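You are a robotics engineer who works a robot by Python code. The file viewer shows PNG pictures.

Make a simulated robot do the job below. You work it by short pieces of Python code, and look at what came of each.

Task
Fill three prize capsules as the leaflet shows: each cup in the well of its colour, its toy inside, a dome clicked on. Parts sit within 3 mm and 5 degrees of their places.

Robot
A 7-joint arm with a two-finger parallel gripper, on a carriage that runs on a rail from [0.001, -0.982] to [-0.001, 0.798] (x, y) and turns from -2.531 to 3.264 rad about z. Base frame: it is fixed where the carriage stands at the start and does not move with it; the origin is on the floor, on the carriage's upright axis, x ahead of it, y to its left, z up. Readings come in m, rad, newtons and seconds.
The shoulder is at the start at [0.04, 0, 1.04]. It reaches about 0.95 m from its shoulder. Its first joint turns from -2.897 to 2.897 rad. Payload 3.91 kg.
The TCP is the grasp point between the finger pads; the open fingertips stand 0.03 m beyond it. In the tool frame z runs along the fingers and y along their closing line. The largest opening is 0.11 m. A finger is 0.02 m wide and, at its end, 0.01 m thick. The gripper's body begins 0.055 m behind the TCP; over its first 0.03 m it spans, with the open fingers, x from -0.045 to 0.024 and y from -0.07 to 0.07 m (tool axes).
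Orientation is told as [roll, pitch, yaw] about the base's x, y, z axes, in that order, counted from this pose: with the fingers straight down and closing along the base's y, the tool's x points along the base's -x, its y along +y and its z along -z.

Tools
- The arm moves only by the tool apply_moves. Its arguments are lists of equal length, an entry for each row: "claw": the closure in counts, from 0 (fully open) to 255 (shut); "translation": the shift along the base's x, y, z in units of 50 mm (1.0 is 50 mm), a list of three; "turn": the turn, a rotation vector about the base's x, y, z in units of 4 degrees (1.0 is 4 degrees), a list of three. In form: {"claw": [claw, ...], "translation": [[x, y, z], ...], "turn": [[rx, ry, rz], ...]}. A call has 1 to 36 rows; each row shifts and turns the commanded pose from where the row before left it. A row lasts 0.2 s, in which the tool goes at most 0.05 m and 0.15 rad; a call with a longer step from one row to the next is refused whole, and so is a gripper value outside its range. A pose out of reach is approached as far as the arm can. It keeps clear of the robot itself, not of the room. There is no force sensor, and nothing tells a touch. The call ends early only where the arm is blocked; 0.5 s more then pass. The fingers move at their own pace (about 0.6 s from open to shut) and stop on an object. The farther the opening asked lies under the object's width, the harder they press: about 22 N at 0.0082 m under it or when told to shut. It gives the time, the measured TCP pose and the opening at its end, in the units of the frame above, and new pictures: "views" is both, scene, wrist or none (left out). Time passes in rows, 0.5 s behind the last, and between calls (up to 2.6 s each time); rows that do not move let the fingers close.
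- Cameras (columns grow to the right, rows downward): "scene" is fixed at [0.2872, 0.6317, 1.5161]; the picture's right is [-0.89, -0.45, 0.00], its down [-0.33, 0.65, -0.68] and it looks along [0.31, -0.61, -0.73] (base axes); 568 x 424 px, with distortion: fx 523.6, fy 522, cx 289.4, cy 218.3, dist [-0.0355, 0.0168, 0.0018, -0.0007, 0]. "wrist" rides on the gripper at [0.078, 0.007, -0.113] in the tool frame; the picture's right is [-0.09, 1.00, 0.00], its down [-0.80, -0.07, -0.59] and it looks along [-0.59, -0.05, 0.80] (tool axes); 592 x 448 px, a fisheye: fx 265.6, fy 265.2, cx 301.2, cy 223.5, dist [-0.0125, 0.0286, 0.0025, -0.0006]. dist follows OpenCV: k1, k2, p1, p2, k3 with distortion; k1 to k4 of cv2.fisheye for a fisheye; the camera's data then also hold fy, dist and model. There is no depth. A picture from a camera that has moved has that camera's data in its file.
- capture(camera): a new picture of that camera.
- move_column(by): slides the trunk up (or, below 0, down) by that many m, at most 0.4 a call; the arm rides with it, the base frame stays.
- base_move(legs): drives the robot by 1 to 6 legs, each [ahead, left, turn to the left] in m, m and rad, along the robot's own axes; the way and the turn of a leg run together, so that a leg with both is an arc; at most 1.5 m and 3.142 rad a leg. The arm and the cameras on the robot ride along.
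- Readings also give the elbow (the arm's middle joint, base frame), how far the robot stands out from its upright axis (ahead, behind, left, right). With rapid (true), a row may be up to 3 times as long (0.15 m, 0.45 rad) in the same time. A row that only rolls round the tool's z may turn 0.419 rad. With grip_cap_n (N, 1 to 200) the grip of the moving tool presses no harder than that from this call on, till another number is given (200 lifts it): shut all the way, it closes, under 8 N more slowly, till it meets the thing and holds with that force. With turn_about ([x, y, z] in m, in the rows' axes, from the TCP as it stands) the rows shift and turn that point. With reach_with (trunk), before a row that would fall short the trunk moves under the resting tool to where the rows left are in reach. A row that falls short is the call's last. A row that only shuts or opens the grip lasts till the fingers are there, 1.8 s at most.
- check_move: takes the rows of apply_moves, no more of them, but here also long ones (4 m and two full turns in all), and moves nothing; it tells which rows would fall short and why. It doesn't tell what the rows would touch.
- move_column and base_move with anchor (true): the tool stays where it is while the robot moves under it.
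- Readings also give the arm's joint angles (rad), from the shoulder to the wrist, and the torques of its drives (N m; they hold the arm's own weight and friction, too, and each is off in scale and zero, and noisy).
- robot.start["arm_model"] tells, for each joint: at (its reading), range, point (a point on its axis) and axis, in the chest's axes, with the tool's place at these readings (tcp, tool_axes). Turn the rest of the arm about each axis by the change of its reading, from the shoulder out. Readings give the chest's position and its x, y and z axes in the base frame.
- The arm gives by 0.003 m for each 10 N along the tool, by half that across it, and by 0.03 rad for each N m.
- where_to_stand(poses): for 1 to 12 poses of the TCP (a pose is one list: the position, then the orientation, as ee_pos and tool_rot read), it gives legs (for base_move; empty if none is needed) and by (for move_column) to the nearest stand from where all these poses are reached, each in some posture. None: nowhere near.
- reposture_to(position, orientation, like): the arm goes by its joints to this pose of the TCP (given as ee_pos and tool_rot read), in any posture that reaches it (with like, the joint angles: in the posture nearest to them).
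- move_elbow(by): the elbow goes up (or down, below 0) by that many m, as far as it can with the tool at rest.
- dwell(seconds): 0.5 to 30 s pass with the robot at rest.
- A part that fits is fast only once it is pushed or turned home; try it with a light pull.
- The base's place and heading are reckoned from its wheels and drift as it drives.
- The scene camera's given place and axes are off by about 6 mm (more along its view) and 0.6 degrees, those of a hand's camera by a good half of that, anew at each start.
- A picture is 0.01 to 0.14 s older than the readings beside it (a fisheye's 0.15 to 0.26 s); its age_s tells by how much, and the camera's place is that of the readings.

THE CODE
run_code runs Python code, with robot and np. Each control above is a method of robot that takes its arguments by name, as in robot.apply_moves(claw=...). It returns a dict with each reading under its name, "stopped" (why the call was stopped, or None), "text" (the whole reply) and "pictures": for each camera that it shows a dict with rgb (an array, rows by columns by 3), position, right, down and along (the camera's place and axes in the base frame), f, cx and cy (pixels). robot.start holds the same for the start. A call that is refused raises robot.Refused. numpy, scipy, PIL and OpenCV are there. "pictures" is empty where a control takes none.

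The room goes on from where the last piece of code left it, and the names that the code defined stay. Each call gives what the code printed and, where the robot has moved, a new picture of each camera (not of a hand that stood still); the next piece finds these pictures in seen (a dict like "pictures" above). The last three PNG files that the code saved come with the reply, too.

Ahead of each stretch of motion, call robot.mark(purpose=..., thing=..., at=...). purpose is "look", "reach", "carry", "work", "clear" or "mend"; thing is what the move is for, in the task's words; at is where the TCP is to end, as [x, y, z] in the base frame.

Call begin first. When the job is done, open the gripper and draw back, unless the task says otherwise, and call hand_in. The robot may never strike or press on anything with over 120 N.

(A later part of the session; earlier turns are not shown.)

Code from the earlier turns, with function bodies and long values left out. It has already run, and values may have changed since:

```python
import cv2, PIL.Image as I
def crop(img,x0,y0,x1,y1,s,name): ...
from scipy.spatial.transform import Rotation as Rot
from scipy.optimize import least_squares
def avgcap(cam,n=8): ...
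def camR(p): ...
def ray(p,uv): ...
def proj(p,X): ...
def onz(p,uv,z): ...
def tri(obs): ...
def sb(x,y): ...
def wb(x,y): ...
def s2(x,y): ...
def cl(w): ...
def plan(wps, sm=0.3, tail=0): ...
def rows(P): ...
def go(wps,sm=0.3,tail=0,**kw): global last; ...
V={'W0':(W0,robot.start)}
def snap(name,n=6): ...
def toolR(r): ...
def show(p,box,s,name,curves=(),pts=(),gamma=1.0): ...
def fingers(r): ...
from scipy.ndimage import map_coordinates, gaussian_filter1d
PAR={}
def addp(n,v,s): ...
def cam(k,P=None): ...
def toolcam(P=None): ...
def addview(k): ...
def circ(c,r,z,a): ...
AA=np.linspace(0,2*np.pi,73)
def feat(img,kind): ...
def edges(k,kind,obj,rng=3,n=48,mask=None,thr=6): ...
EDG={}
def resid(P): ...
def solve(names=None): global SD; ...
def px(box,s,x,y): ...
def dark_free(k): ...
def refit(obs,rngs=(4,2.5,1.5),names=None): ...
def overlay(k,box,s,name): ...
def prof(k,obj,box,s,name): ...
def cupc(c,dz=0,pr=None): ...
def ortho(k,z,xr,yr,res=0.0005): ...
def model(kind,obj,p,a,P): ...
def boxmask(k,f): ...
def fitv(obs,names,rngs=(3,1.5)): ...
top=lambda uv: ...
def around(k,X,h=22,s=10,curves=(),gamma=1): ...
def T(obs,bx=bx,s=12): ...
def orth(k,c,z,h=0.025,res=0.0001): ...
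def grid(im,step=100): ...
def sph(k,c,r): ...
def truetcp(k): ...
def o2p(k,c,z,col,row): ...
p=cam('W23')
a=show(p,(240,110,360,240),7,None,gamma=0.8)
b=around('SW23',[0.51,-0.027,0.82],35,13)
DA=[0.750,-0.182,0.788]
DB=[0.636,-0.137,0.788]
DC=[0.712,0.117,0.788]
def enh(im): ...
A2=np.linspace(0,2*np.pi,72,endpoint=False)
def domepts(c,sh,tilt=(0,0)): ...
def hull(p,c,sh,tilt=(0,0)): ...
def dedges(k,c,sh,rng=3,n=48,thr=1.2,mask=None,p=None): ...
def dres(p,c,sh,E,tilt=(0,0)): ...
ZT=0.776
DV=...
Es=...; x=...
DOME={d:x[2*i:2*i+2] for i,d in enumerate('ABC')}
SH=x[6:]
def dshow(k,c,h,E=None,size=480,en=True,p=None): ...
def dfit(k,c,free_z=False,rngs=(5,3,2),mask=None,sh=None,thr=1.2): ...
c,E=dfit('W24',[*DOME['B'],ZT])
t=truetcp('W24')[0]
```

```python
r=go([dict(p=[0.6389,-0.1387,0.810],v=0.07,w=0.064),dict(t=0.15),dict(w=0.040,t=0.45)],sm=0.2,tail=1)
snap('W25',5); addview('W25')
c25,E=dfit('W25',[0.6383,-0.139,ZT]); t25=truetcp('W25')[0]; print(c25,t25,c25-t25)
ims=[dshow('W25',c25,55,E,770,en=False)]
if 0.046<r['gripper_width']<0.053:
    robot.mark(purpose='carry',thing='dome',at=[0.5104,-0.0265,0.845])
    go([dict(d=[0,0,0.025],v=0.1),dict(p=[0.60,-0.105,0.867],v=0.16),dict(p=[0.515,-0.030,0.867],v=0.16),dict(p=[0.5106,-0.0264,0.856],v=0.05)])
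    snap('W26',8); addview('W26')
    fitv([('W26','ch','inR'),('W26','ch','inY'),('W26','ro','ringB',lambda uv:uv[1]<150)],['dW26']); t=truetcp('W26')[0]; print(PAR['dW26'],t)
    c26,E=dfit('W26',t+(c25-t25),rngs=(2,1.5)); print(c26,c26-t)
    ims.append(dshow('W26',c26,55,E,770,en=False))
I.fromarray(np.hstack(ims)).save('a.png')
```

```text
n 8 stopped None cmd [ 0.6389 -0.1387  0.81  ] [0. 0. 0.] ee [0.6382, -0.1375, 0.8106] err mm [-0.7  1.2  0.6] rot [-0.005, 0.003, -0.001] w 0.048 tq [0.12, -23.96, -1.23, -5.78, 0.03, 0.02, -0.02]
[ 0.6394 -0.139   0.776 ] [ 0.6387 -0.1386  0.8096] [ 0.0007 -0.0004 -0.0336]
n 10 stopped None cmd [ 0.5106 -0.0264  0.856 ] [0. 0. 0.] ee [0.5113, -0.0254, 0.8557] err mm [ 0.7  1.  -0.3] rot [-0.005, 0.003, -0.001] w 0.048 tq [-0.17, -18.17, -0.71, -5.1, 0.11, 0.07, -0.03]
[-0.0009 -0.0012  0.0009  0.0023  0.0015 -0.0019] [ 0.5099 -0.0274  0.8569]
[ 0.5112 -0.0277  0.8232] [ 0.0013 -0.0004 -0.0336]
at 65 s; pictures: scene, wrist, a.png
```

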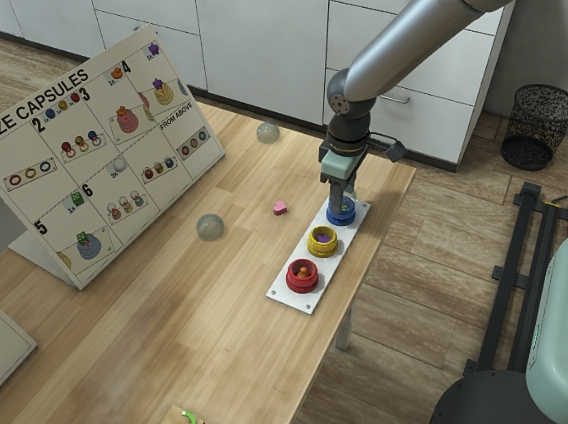

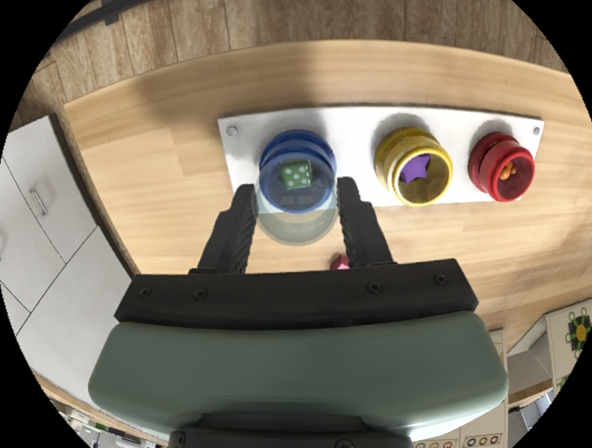

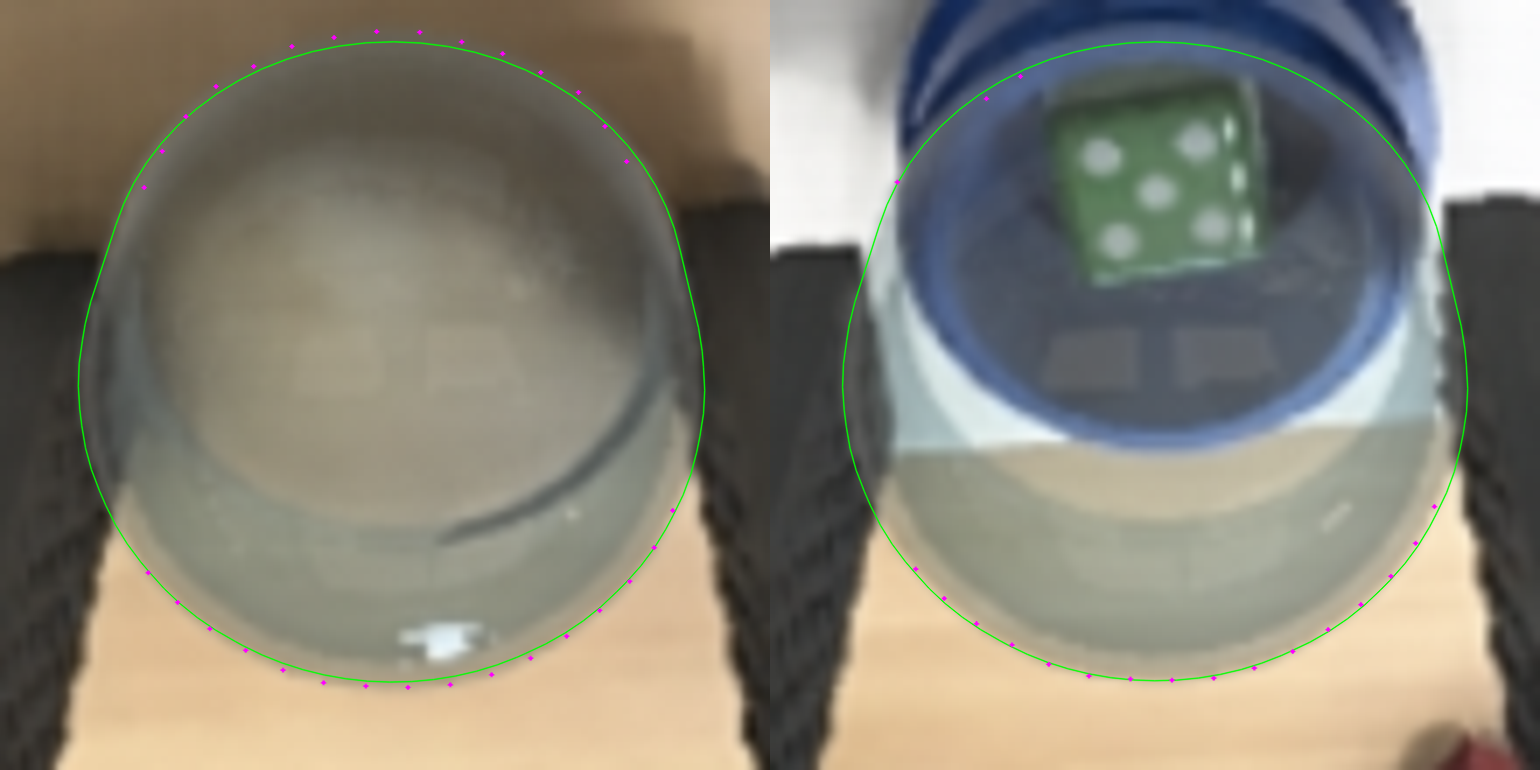

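```python
def cupfit(k,c0,mask=lambda uv:True):
    addp('tmp',c0,np.array([1,1,1e-5])); fitv([(k,'ch','tmp',mask)],['tmp'],rngs=(2,1.5)); E=EDG.pop((k,'ch','tmp')); c=PAR.pop('tmp'); return c,E
cb,E=cupfit('W26',PAR['inB']); print(cb,PAR['inB'],len(E))
t=truetcp('W26')[0]; cd=t+[0.0007,-0.0003,-0.0336]; print(cd-cb)
p=cam('W26')
show(p,(240,120,356,256),9,'a.png',[circ(cb,0.0193,cb[2],AA),circ(cd,0.0256,cd[2],AA),circ(cd,0.023,cd[2],AA)],E[:,1:3],gamma=0.8)
show(p,(240,120,356,256),9,'b.png',gamma=0.7)
I.fromarray(around('SW26',[0.51,-0.027,0.825],28,16)).save('c.png')
```

```text
[ 0.5097 -0.0274  0.8156] [ 0.5104 -0.0263  0.8156] 23
[ 0.0009 -0.0002  0.0077]
SW26 (np.int64(314), np.int64(171)) 16
at 65 s; pictures: a.png, b.png, c.png
```

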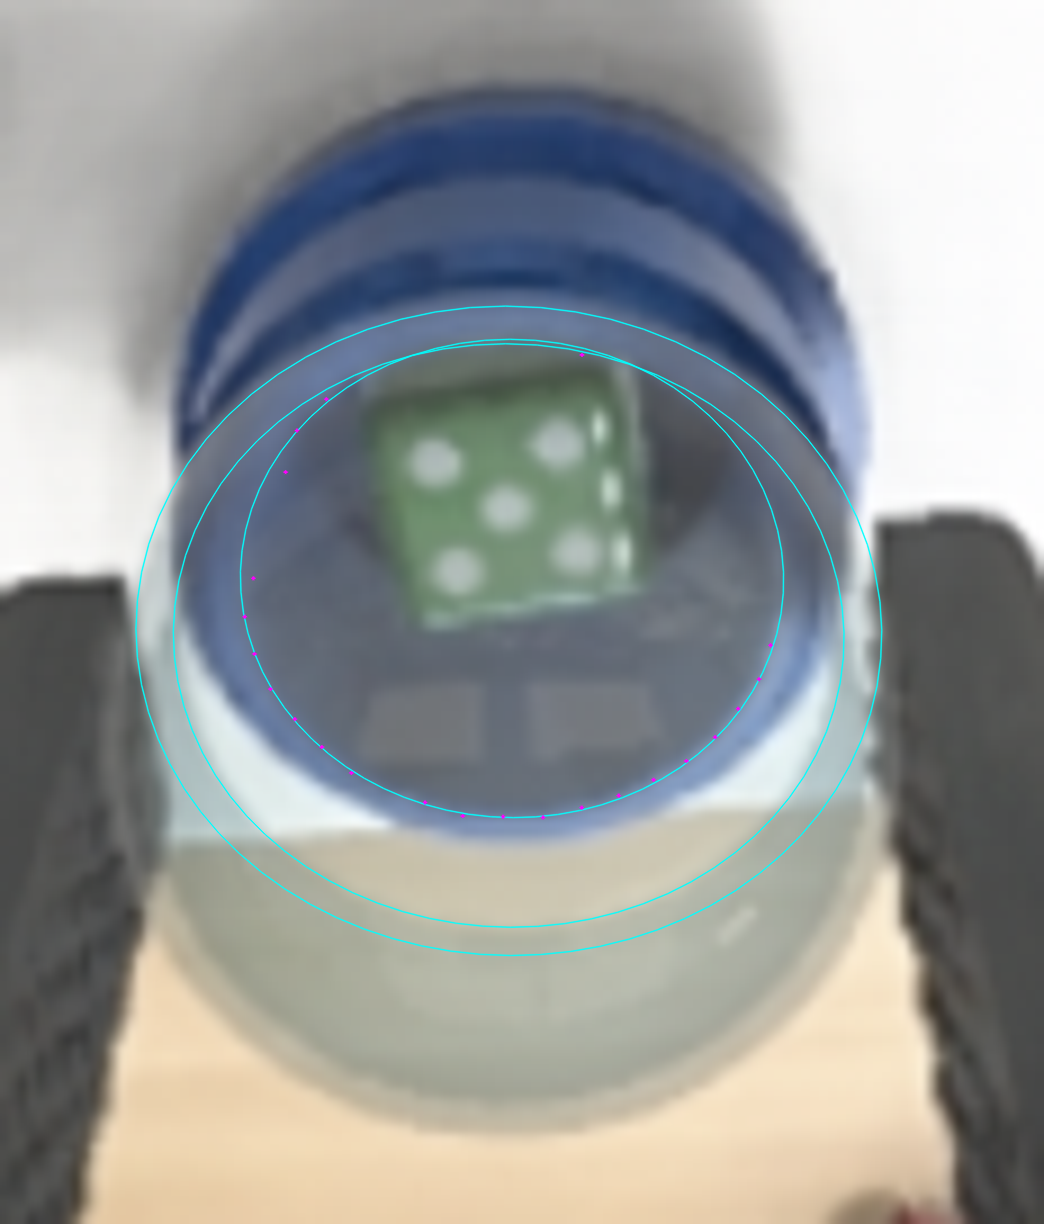

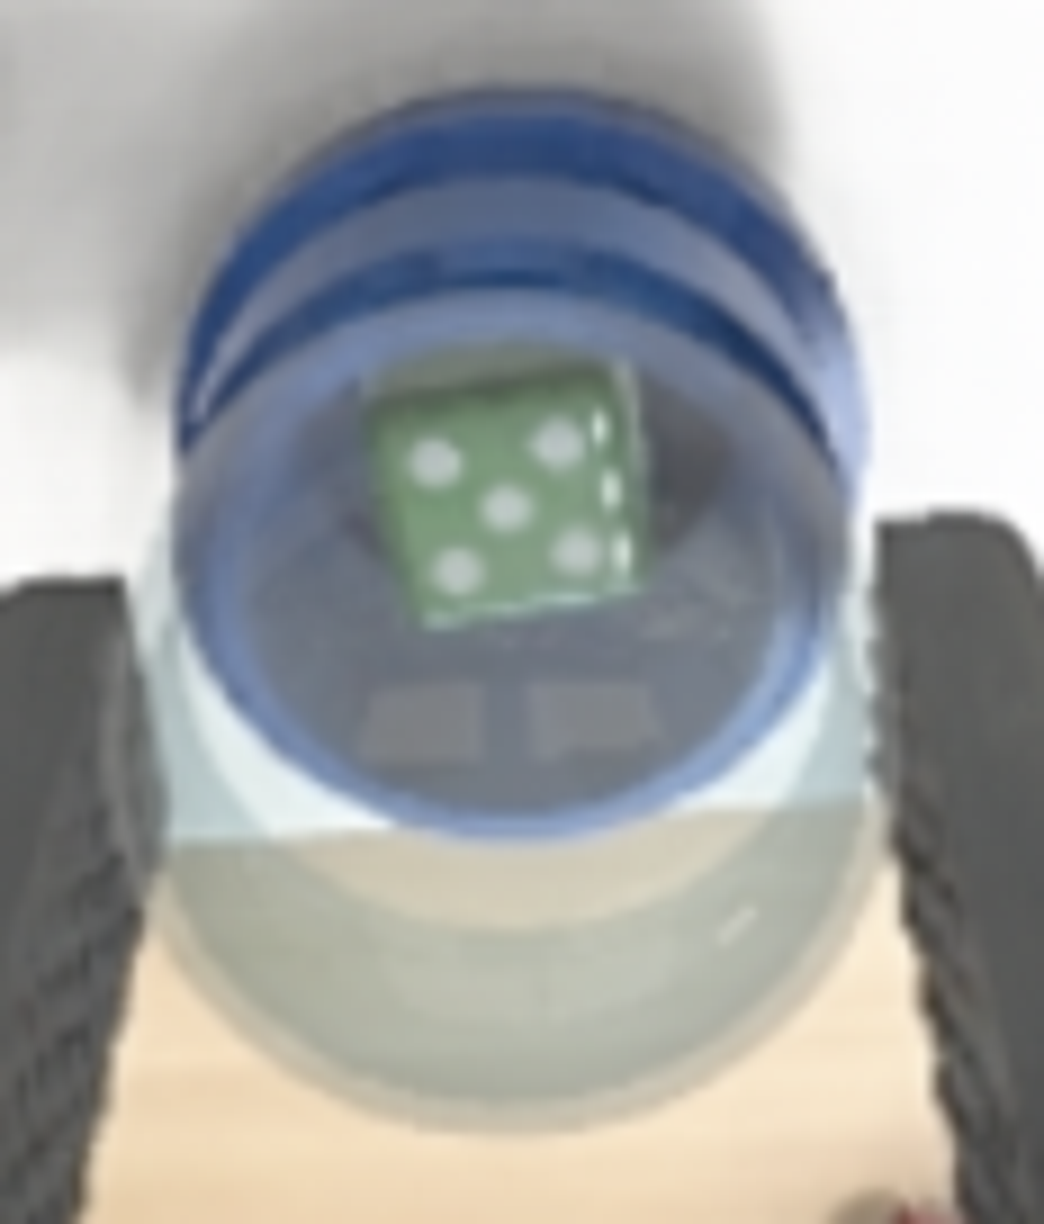

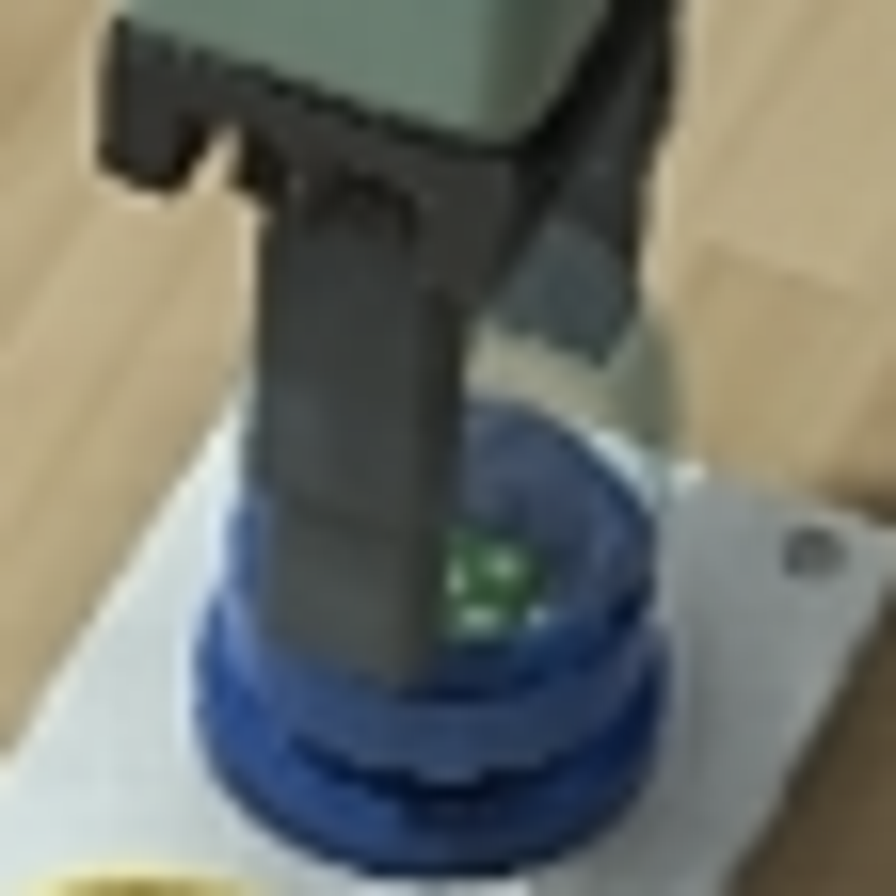

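```python
robot.mark(purpose='work',thing='dome',at=[0.5104,-0.0264,0.843])
r=go([dict(d=[-0.0003,0.0001,-0.006],v=0.03),dict(d=[0,0,-0.012],v=0.018)],sm=0.2)
snap('W27',8); addview('W27')
fitv([('W27','ch','inR'),('W27','ch','inY'),('W27','ro','ringB',lambda uv:uv[1]<155)],['dW27']); t=truetcp('W27')[0]; print(PAR['dW27'],t)
a=show(cam('W26'),(240,120,356,256),7,None,gamma=0.7); b=show(cam('W27'),(240,120,356,256),7,None,gamma=0.7)
I.fromarray(np.hstack([a,b])).save('a.png')
I.fromarray(around('SW27',[0.51,-0.027,0.825],28,16)).save('c.png')
```

```text
n 6 stopped None cmd [ 0.5103 -0.0263  0.838 ] [0. 0. 0.] ee [0.5106, -0.0257, 0.8437] err mm [0.3 0.6 5.7] rot [-0.003, 0.001, -0.002] w 0.048 tq [-0.02, -10.39, 0.17, -2.59, 0.1, -0.53, -0.06]
[-0.0013 -0.0009  0.0005  0.0028  0.0025 -0.0006] [ 0.5099 -0.0269  0.843 ]
SW27 (np.int64(314), np.int64(171)) 16
at 67 s; pictures: scene, wrist, a.png, c.png
```

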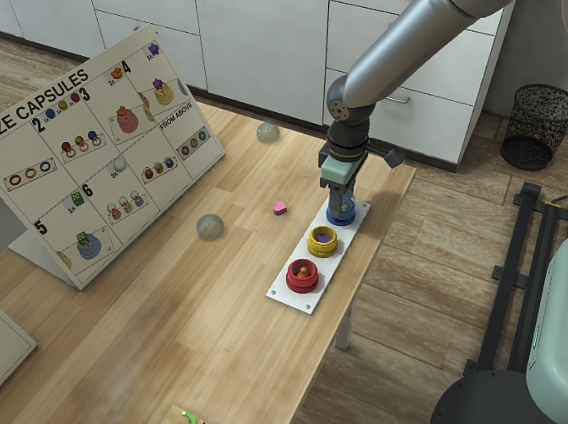

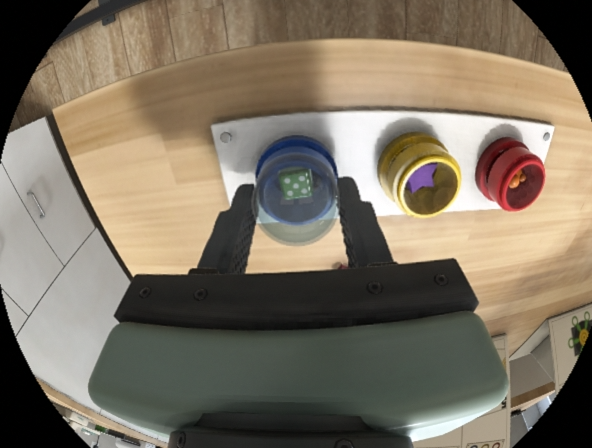

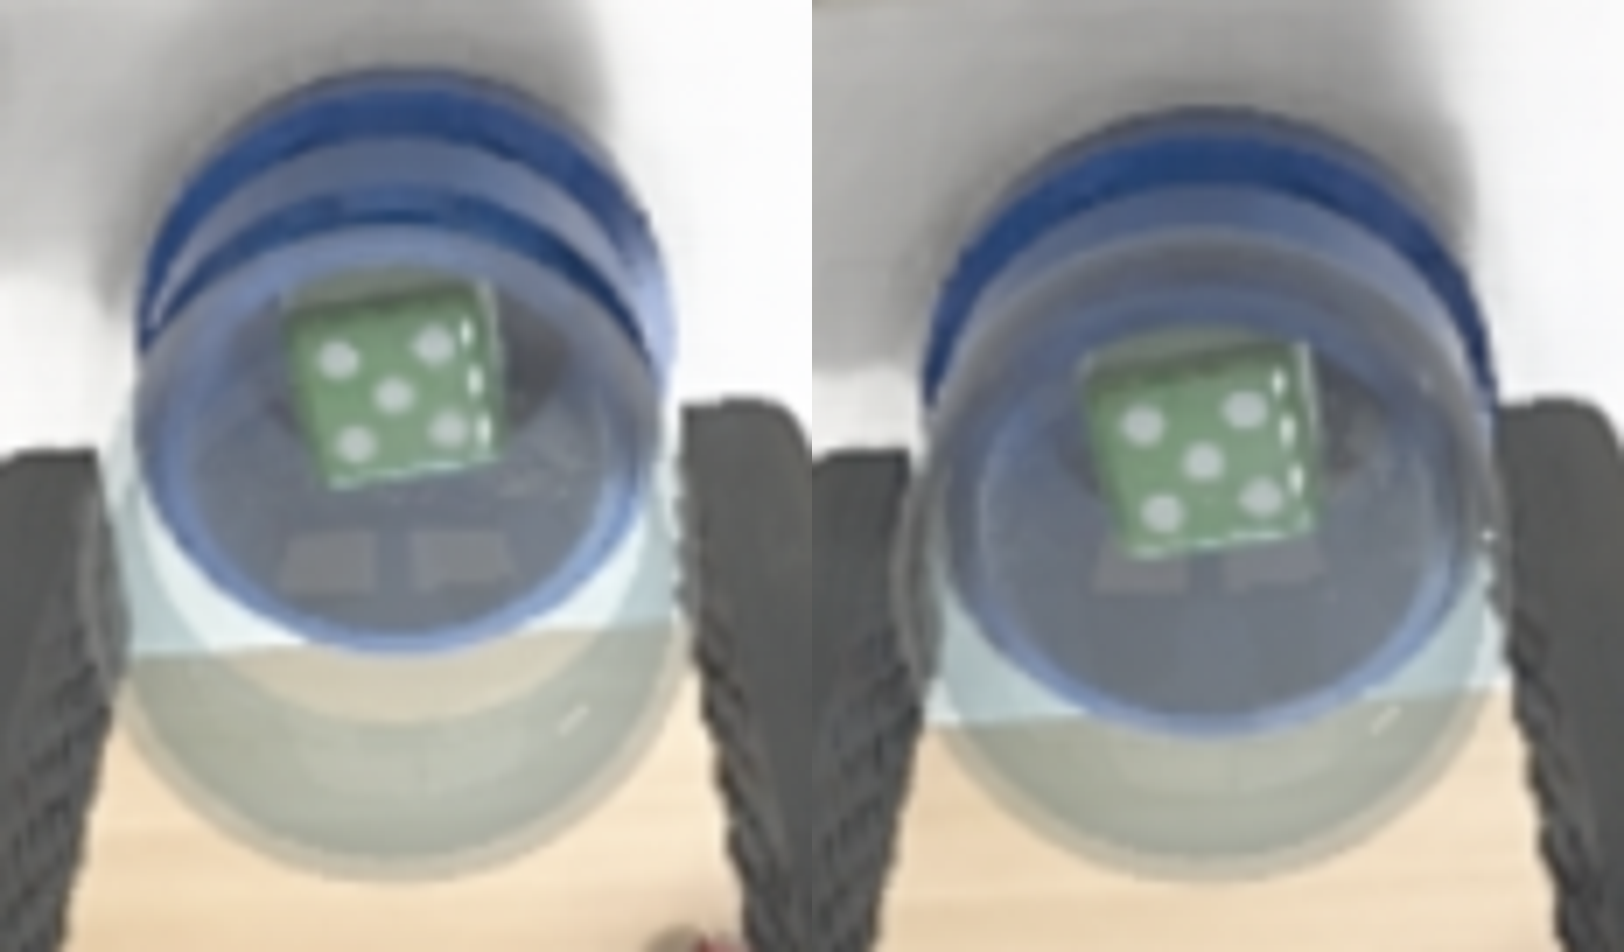

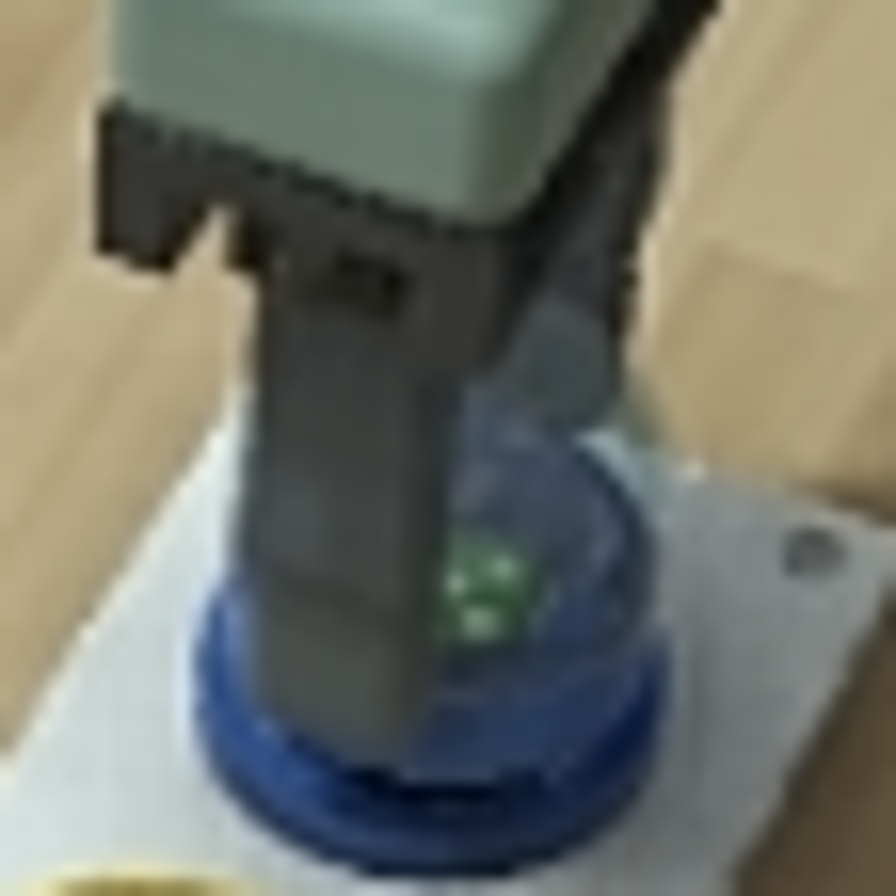

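```python
r=go([dict(d=[0,0,0.0088],v=0.02)],sm=0.2)
snap('W28',8); addview('W28')
fitv([('W28','ch','inR'),('W28','ch','inY'),('W28','ro','ringB',lambda uv:uv[1]<155)],['dW28']); t=truetcp('W28')[0]; print(PAR['dW28'],t)
a=show(cam('W27'),(240,120,356,256),7,None,gamma=0.7); b=show(cam('W28'),(240,120,356,256),7,None,gamma=0.7)
I.fromarray(np.hstack([a,b])).save('a.png')
I.fromarray(np.hstack([around(k,[0.51,-0.027,0.815],24,16) for k in('SW27','SW28')])).save('c.png')
```

```text
n 4 stopped None cmd [ 0.5103 -0.0263  0.8468] [0. 0. 0.] ee [0.5096, -0.0248, 0.8454] err mm [-0.7  1.5 -1.4] rot [-0.005, 0.003, -0.001] w 0.048 tq [-0.38, -18.65, -1.13, -4.31, 0.04, 0.12, -0.02]
[-0.0015 -0.0006 -0.0006  0.0001  0.0045 -0.0007] [ 0.5094 -0.0274  0.8457]
SW27 (np.int64(318), np.int64(179)) 16
SW28 (np.int64(318), np.int64(179)) 16
at 68 s; pictures: scene, wrist, a.png, c.png
```

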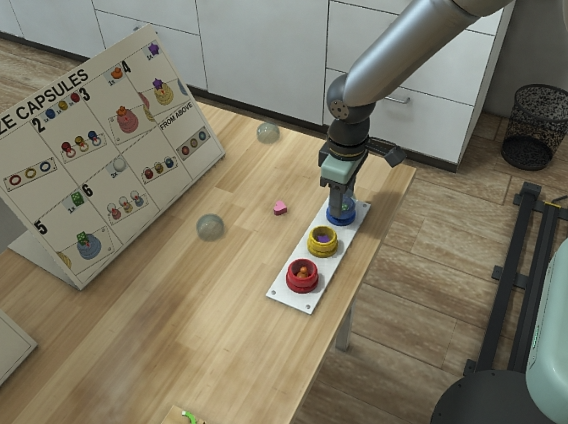

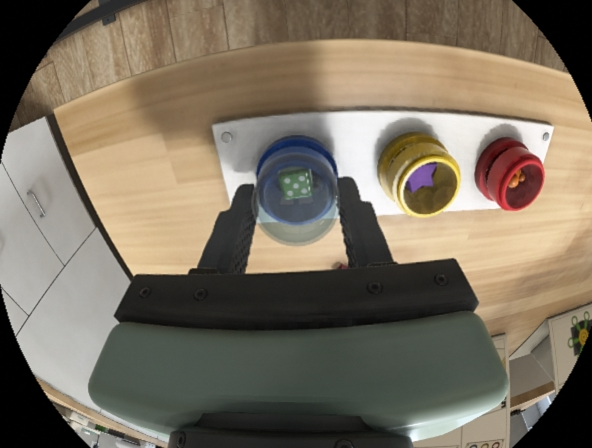

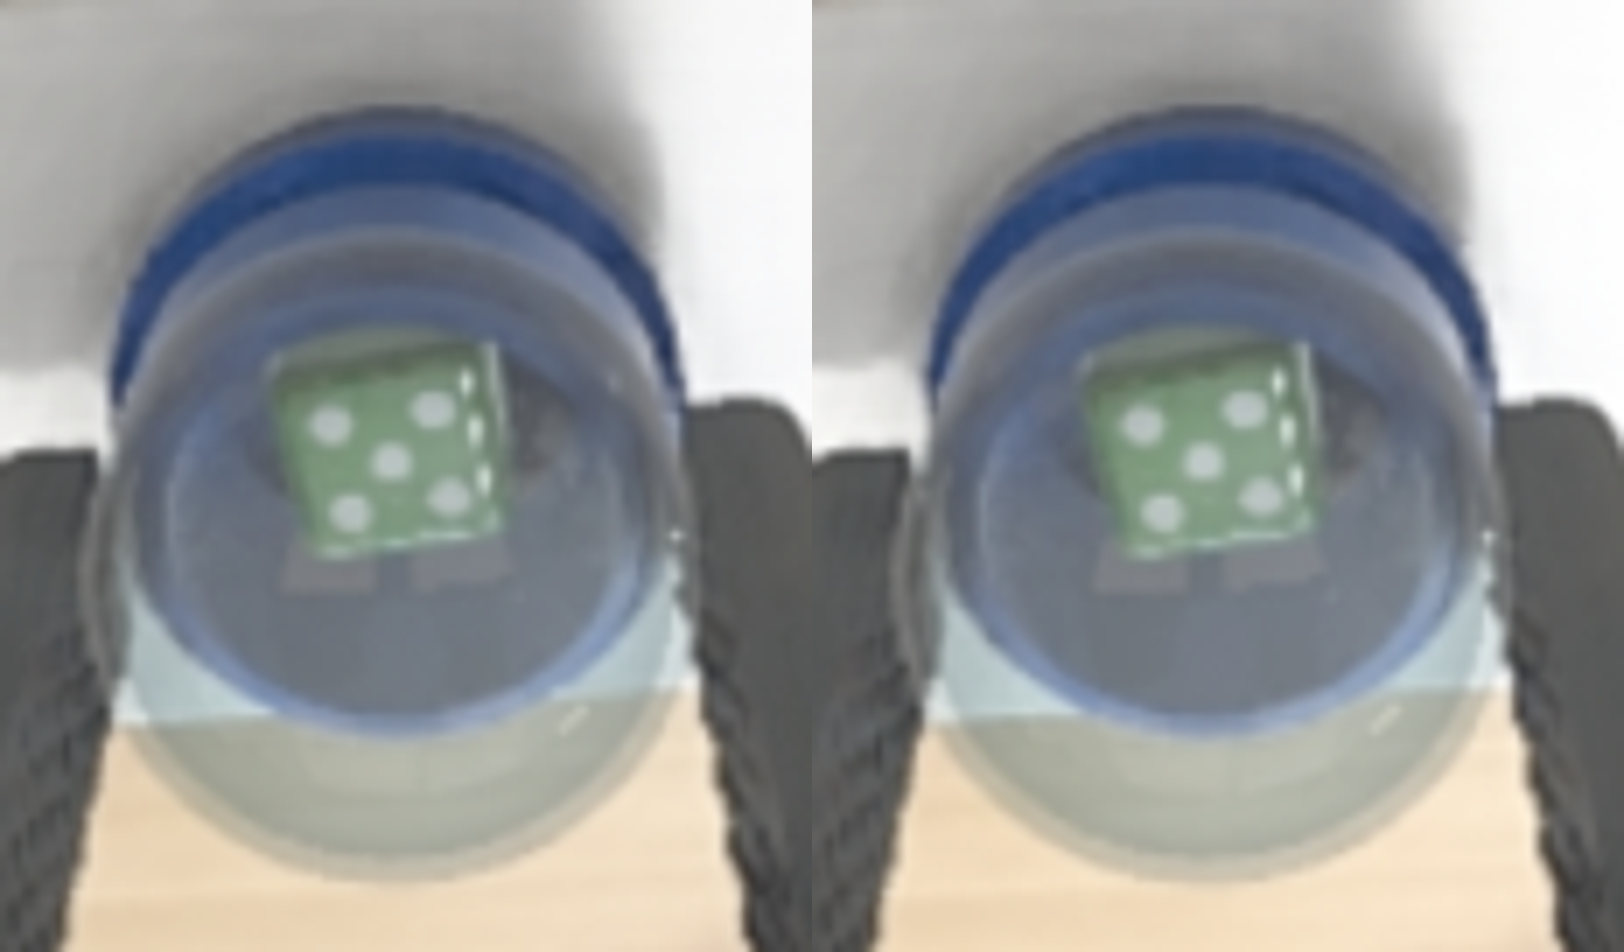

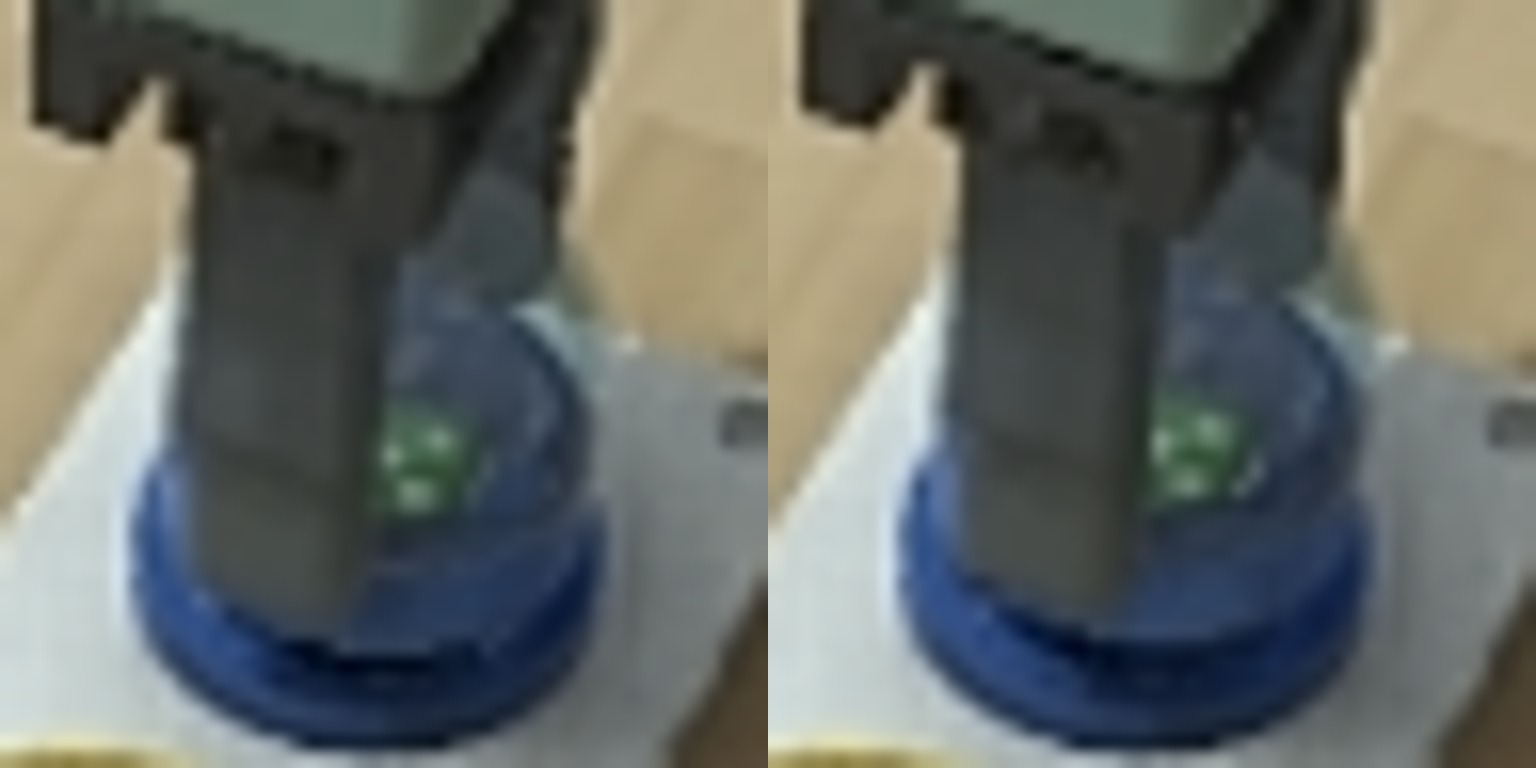

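```python
r=go([dict(d=[0.0002,0.0003,-0.0045],v=0.02)],sm=0.15)
robot.mark(purpose='clear',thing='dome',at=[0.5105,-0.026,0.843])
go([dict(d=[0,0,0.0007],w=0.066,t=0.3)],sm=0.1)
robot.mark(purpose='reach',thing='dome',at=[0.7516,-0.1855,0.810])
go([dict(d=[0,0,0.018],v=0.1),dict(p=[0.535,-0.027,0.884],v=0.14),dict(p=[0.742,-0.179,0.866],w=0.075),dict(p=[0.7516,-0.1853,0.845],v=0.08)])
snap('W29'); addview('W29')
c,E=dfit('W29',[*DOME['A'],ZT]); t=truetcp('W29')[0]; print(c,t,c-t, dfit('W29',c,True)[0]); print(last['text'])
I.fromarray(np.hstack([dshow('W29',c,50,E,768),around('SW29',[0.51,-0.027,0.815],24,16)])).save('a.png')
```

```text
n 2 stopped None cmd [ 0.5105 -0.026   0.8423] [0. 0. 0.] ee [0.5111, -0.0249, 0.845] err mm [0.6 1.1 2.7] rot [-0.003, 0.001, -0.001] w 0.048 tq [-0.12, -15.52, -0.77, -4.01, 0.05, -0.07, 0.0]
n 2 stopped None cmd [ 0.5105 -0.026   0.843 ] [0. 0. 0.] ee [0.5103, -0.0251, 0.8435] err mm [-0.2  0.9  0.5] rot [-0.003, 0.001, -0.002] w 0.066 tq [0.25, -18.16, -1.38, -4.76, 0.06, 0.03, -0.04]
n 12 stopped None cmd [ 0.7516 -0.1853  0.845 ] [0. 0. 0.] ee [0.7512, -0.184, 0.8442] err mm [-0.4  1.3 -0.8] rot [0.0, -0.002, 0.0] w 0.0751 tq [-0.29, -28.84, -0.63, -7.61, 0.05, -0.01, -0.07]
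[ 0.7499 -0.1848  0.776 ] [ 0.7496 -0.1854  0.843 ] [ 0.0003  0.0006 -0.067 ] [ 0.7494 -0.1847  0.777 ]
time: 72.6
ee_pos: [0.7512, -0.184, 0.8442]
tool_rot: [0.0, -0.002, 0.0]
gripper_width: 0.0751
joint angles: [0.229, 1.302, -0.099, 0.525, 0.098, 1.314, -0.281]
joint torques: [-0.29, -28.84, -0.63, -7.61, 0.05, -0.01, -0.07]
elbow: [0.4066, -0.0898, 1.1049]
joints allow a turn about the tool's z of: [3.316, -2.793]
trunk travel left (down, up): [-0.485, 0.105]
robot x, y, heading: [0.0026, -0.0004, -0.002]
stands out: [0.799, 0.209, 1.009, 1.192]
chest position: [0.0002, 0.0003, 1.0391]
chest axes: [[1.0, 0.0, 0.0], [0.0, 1.0, 0.0], [0.0, 0.0, 1.0]]
SW29 (np.int64(318), np.int64(179)) 16
at 73 s; pictures: scene, wrist, a.png
```

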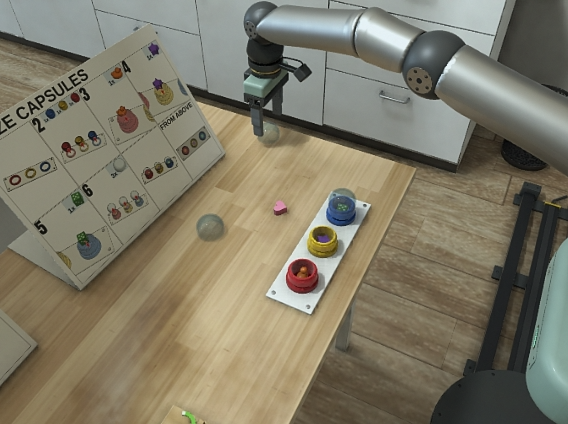

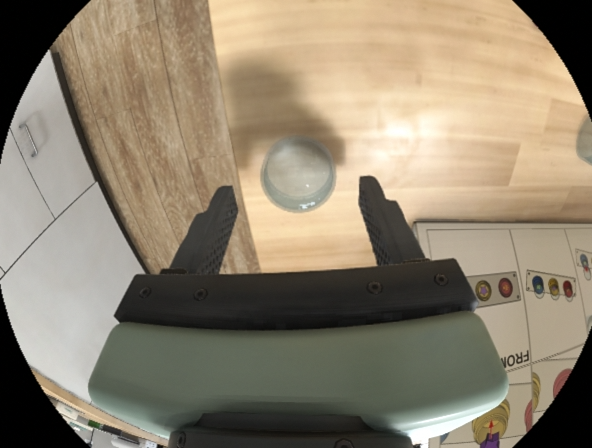

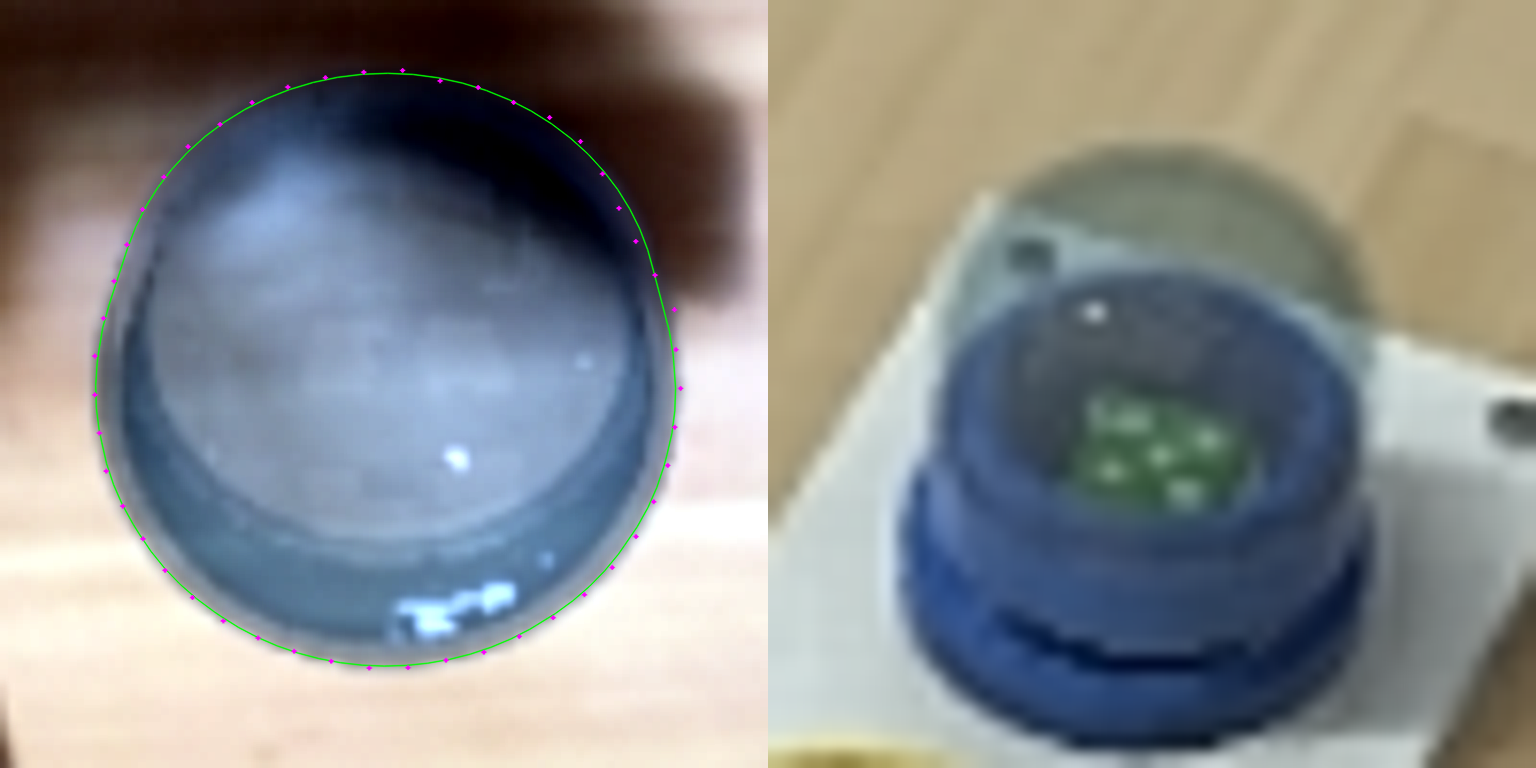

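```python
r=go([dict(p=[0.7517,-0.1847,0.8103],v=0.07,w=0.064),dict(t=0.15),dict(w=0.040,t=0.45)],sm=0.2,tail=1)
snap('W30',5); addview('W30')
t30=truetcp('W30')[0]; c30,E=dfit('W30',t30+[0,0,-0.0336]); print(c30,t30,c30-t30)
ims=[show(cam('W30'),(240,120,356,256),7,None,gamma=0.7)]
if 0.046<r['gripper_width']<0.053:
    robot.mark(purpose='carry',thing='dome',at=[0.5102,0.0583,0.845])
    go([dict(d=[-0.003,0.002,0.028],v=0.1),dict(p=[0.70,-0.11,0.868],v=0.18),dict(p=[0.59,0.045,0.868],v=0.2),dict(p=[0.515,0.058,0.867],v=0.15),dict(p=[0.5103,0.0583,0.856],v=0.05)])
    snap('W31',8); addview('W31')
    fitv([('W31','ch','inR'),('W31','ro','ringY',lambda uv:uv[1]<150)],['dW31']); t=truetcp('W31')[0]; print(PAR['dW31'],t)
    cb,E=cupfit('W31',PAR['inY']); print('cup',cb,PAR['inY'],len(E),'tcp-cup',t-cb)
    cd=t+[0.0,-0.0003,-0.0336]
    ims.append(show(cam('W31'),(240,120,356,256),7,None,[circ(cb,0.0193,cb[2],AA),circ(cd,0.0256,cd[2],AA),circ(cd,0.023,cd[2],AA)],E[:,1:3],gamma=0.8))
I.fromarray(np.hstack(ims)).save('a.png')
show(V['W30'][0],(420,200,592,400),6,'b.png',gamma=0.8);
```

```text
n 8 stopped None cmd [ 0.7517 -0.1847  0.8103] [0. 0. 0.] ee [0.7515, -0.185, 0.8101] err mm [-0.2 -0.3 -0.2] rot [0.0, -0.002, 0.0] w 0.0492 tq [0.03, -28.31, -0.57, -7.32, 0.05, 0.01, -0.03]
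[ 0.754  -0.1849  0.7761] [ 0.7521 -0.1847  0.8097] [ 0.0019 -0.0002 -0.0336]
n 14 stopped None cmd [0.5103 0.0583 0.856 ] [0. 0. 0.] ee [0.5101, 0.0592, 0.856] err mm [-0.2  0.9  0. ] rot [0.0, -0.002, 0.0] w 0.0492 tq [0.21, -18.46, -0.74, -4.35, 0.04, 0.09, -0.02]
[-0.     -0.0001  0.0004  0.0005  0.0004 -0.0022] [0.5095 0.0588 0.8559]
cup [0.5107 0.0597 0.8154] [0.51   0.0582 0.8154] 32 tcp-cup [-0.0012 -0.0009  0.0405]
at 78 s; pictures: scene, wrist, a.png, b.png
```

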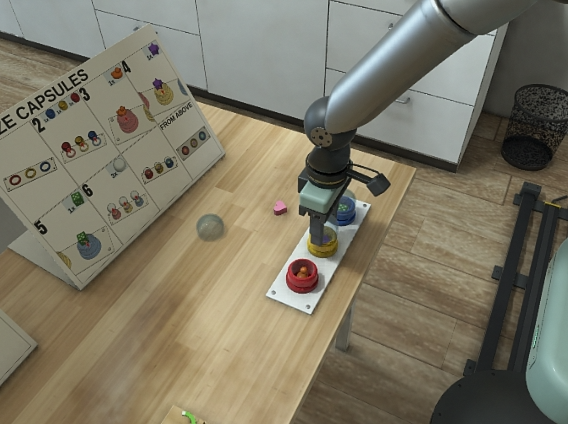

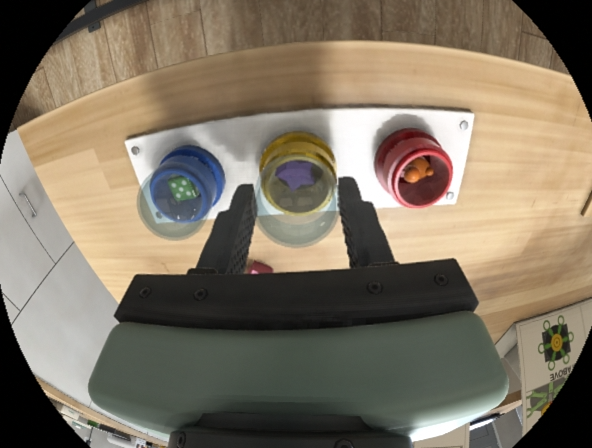

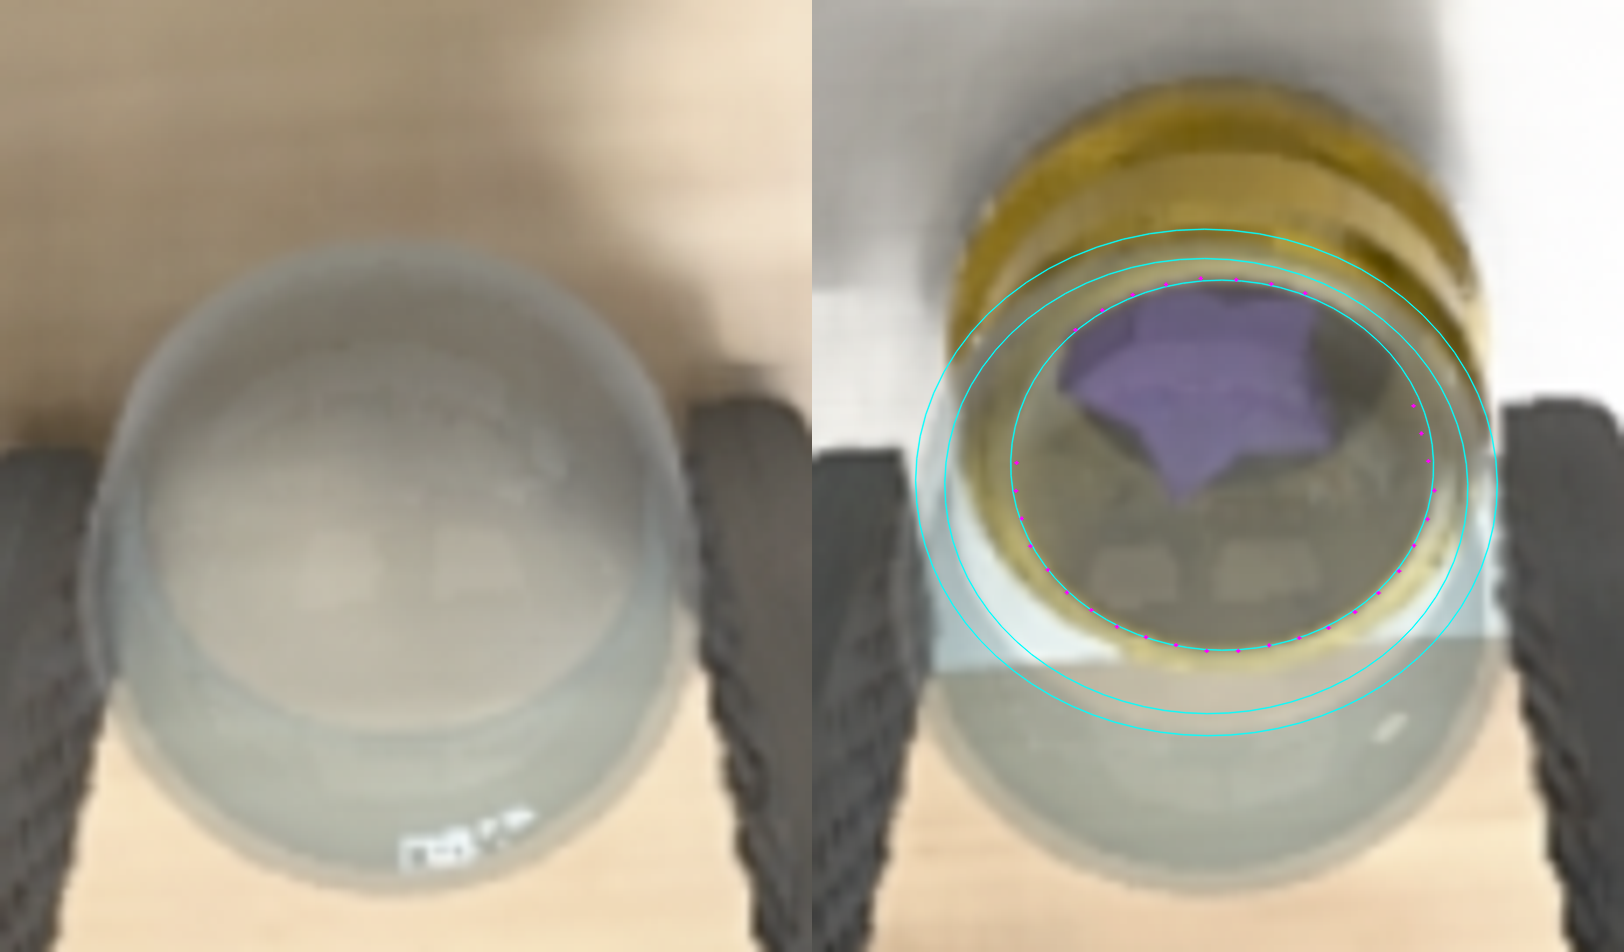

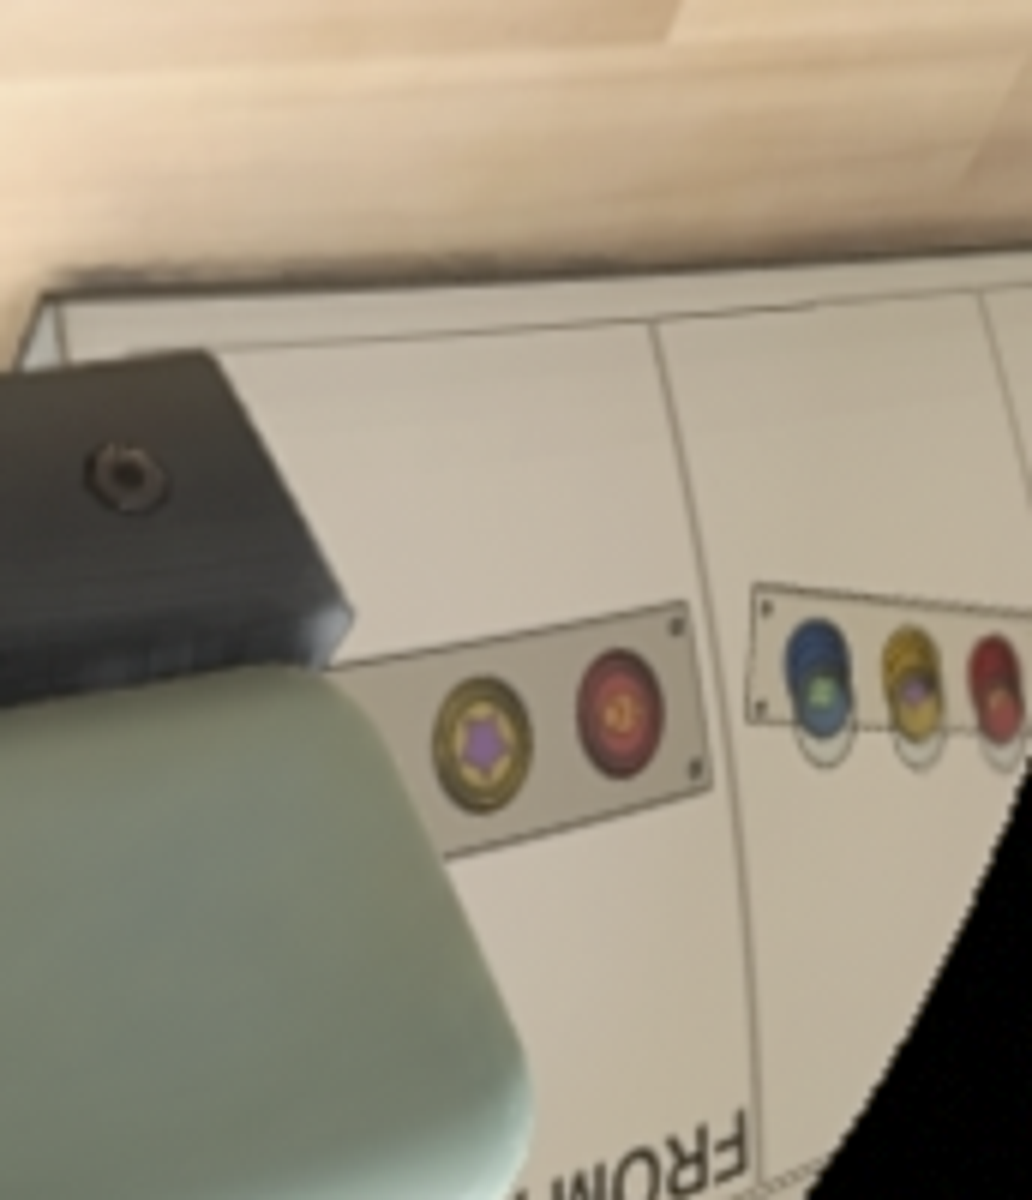

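```python
# leaflet plane from its lower edge and top corner
lr=onz(cam('S0'),(224.8,154.5),ZT+0.002)[0]; ll=onz(cam('S0'),(80.2,289),ZT+0.002)[0]
ex=(lr-ll); Wd=np.linalg.norm(ex); ex/=Wd
d=ray(cam('S0'),(148.5,23.5))[0]; o=cam('S0')['position']; tt=((lr-o)@ex)/(d@ex); tr_=o+tt*d; ey=tr_-lr; Ht=np.linalg.norm(ey); ey/=Ht; print(Wd,Ht,ey)
def leaf(k,u0,u1,v0,v1,res=0.0001):
    U,Vv=np.meshgrid(np.arange(u0,u1,res),np.arange(v1,v0,-res)); X=ll+U[...,None]*ex+Vv[...,None]*ey
    uv=proj(cam(k),X.reshape(-1,3)).reshape(*U.shape,2).astype(np.float32); return cv2.remap(V[k][0]['rgb'],uv[...,0],uv[...,1],cv2.INTER_CUBIC)
I.fromarray(np.vstack([enh(leaf(k,Wd*0.72,Wd*0.99,Ht*0.12,Ht*0.29,0.00008)) for k in ['W29','W30']])).save('a.png')
I.fromarray(np.vstack([np.hstack([grid(orth(k,c,z)) for k,c,z in [('W20',PAR['inY'],0.797),('W27',PAR['inB'],0.8055),('W20',PAR['inR'],0.798)]]),np.hstack([grid(orth(k,c,z)) for k,c,z in [('W31',PAR['inY'],0.797),('W31',PAR['inB'],0.8055),('W15',PAR['inR'],0.798)]])])).save('b.png')
I.fromarray(enh(leaf('W29',Wd*0.5,Wd*1.0,Ht*0.45,Ht*0.9,0.00017))).save('c.png')
```

```text
0.41490509256090374 0.3020273805501455 [ 0.5011 -0.0464  0.8641]
at 78 s; pictures: a.png, b.png, c.png
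```

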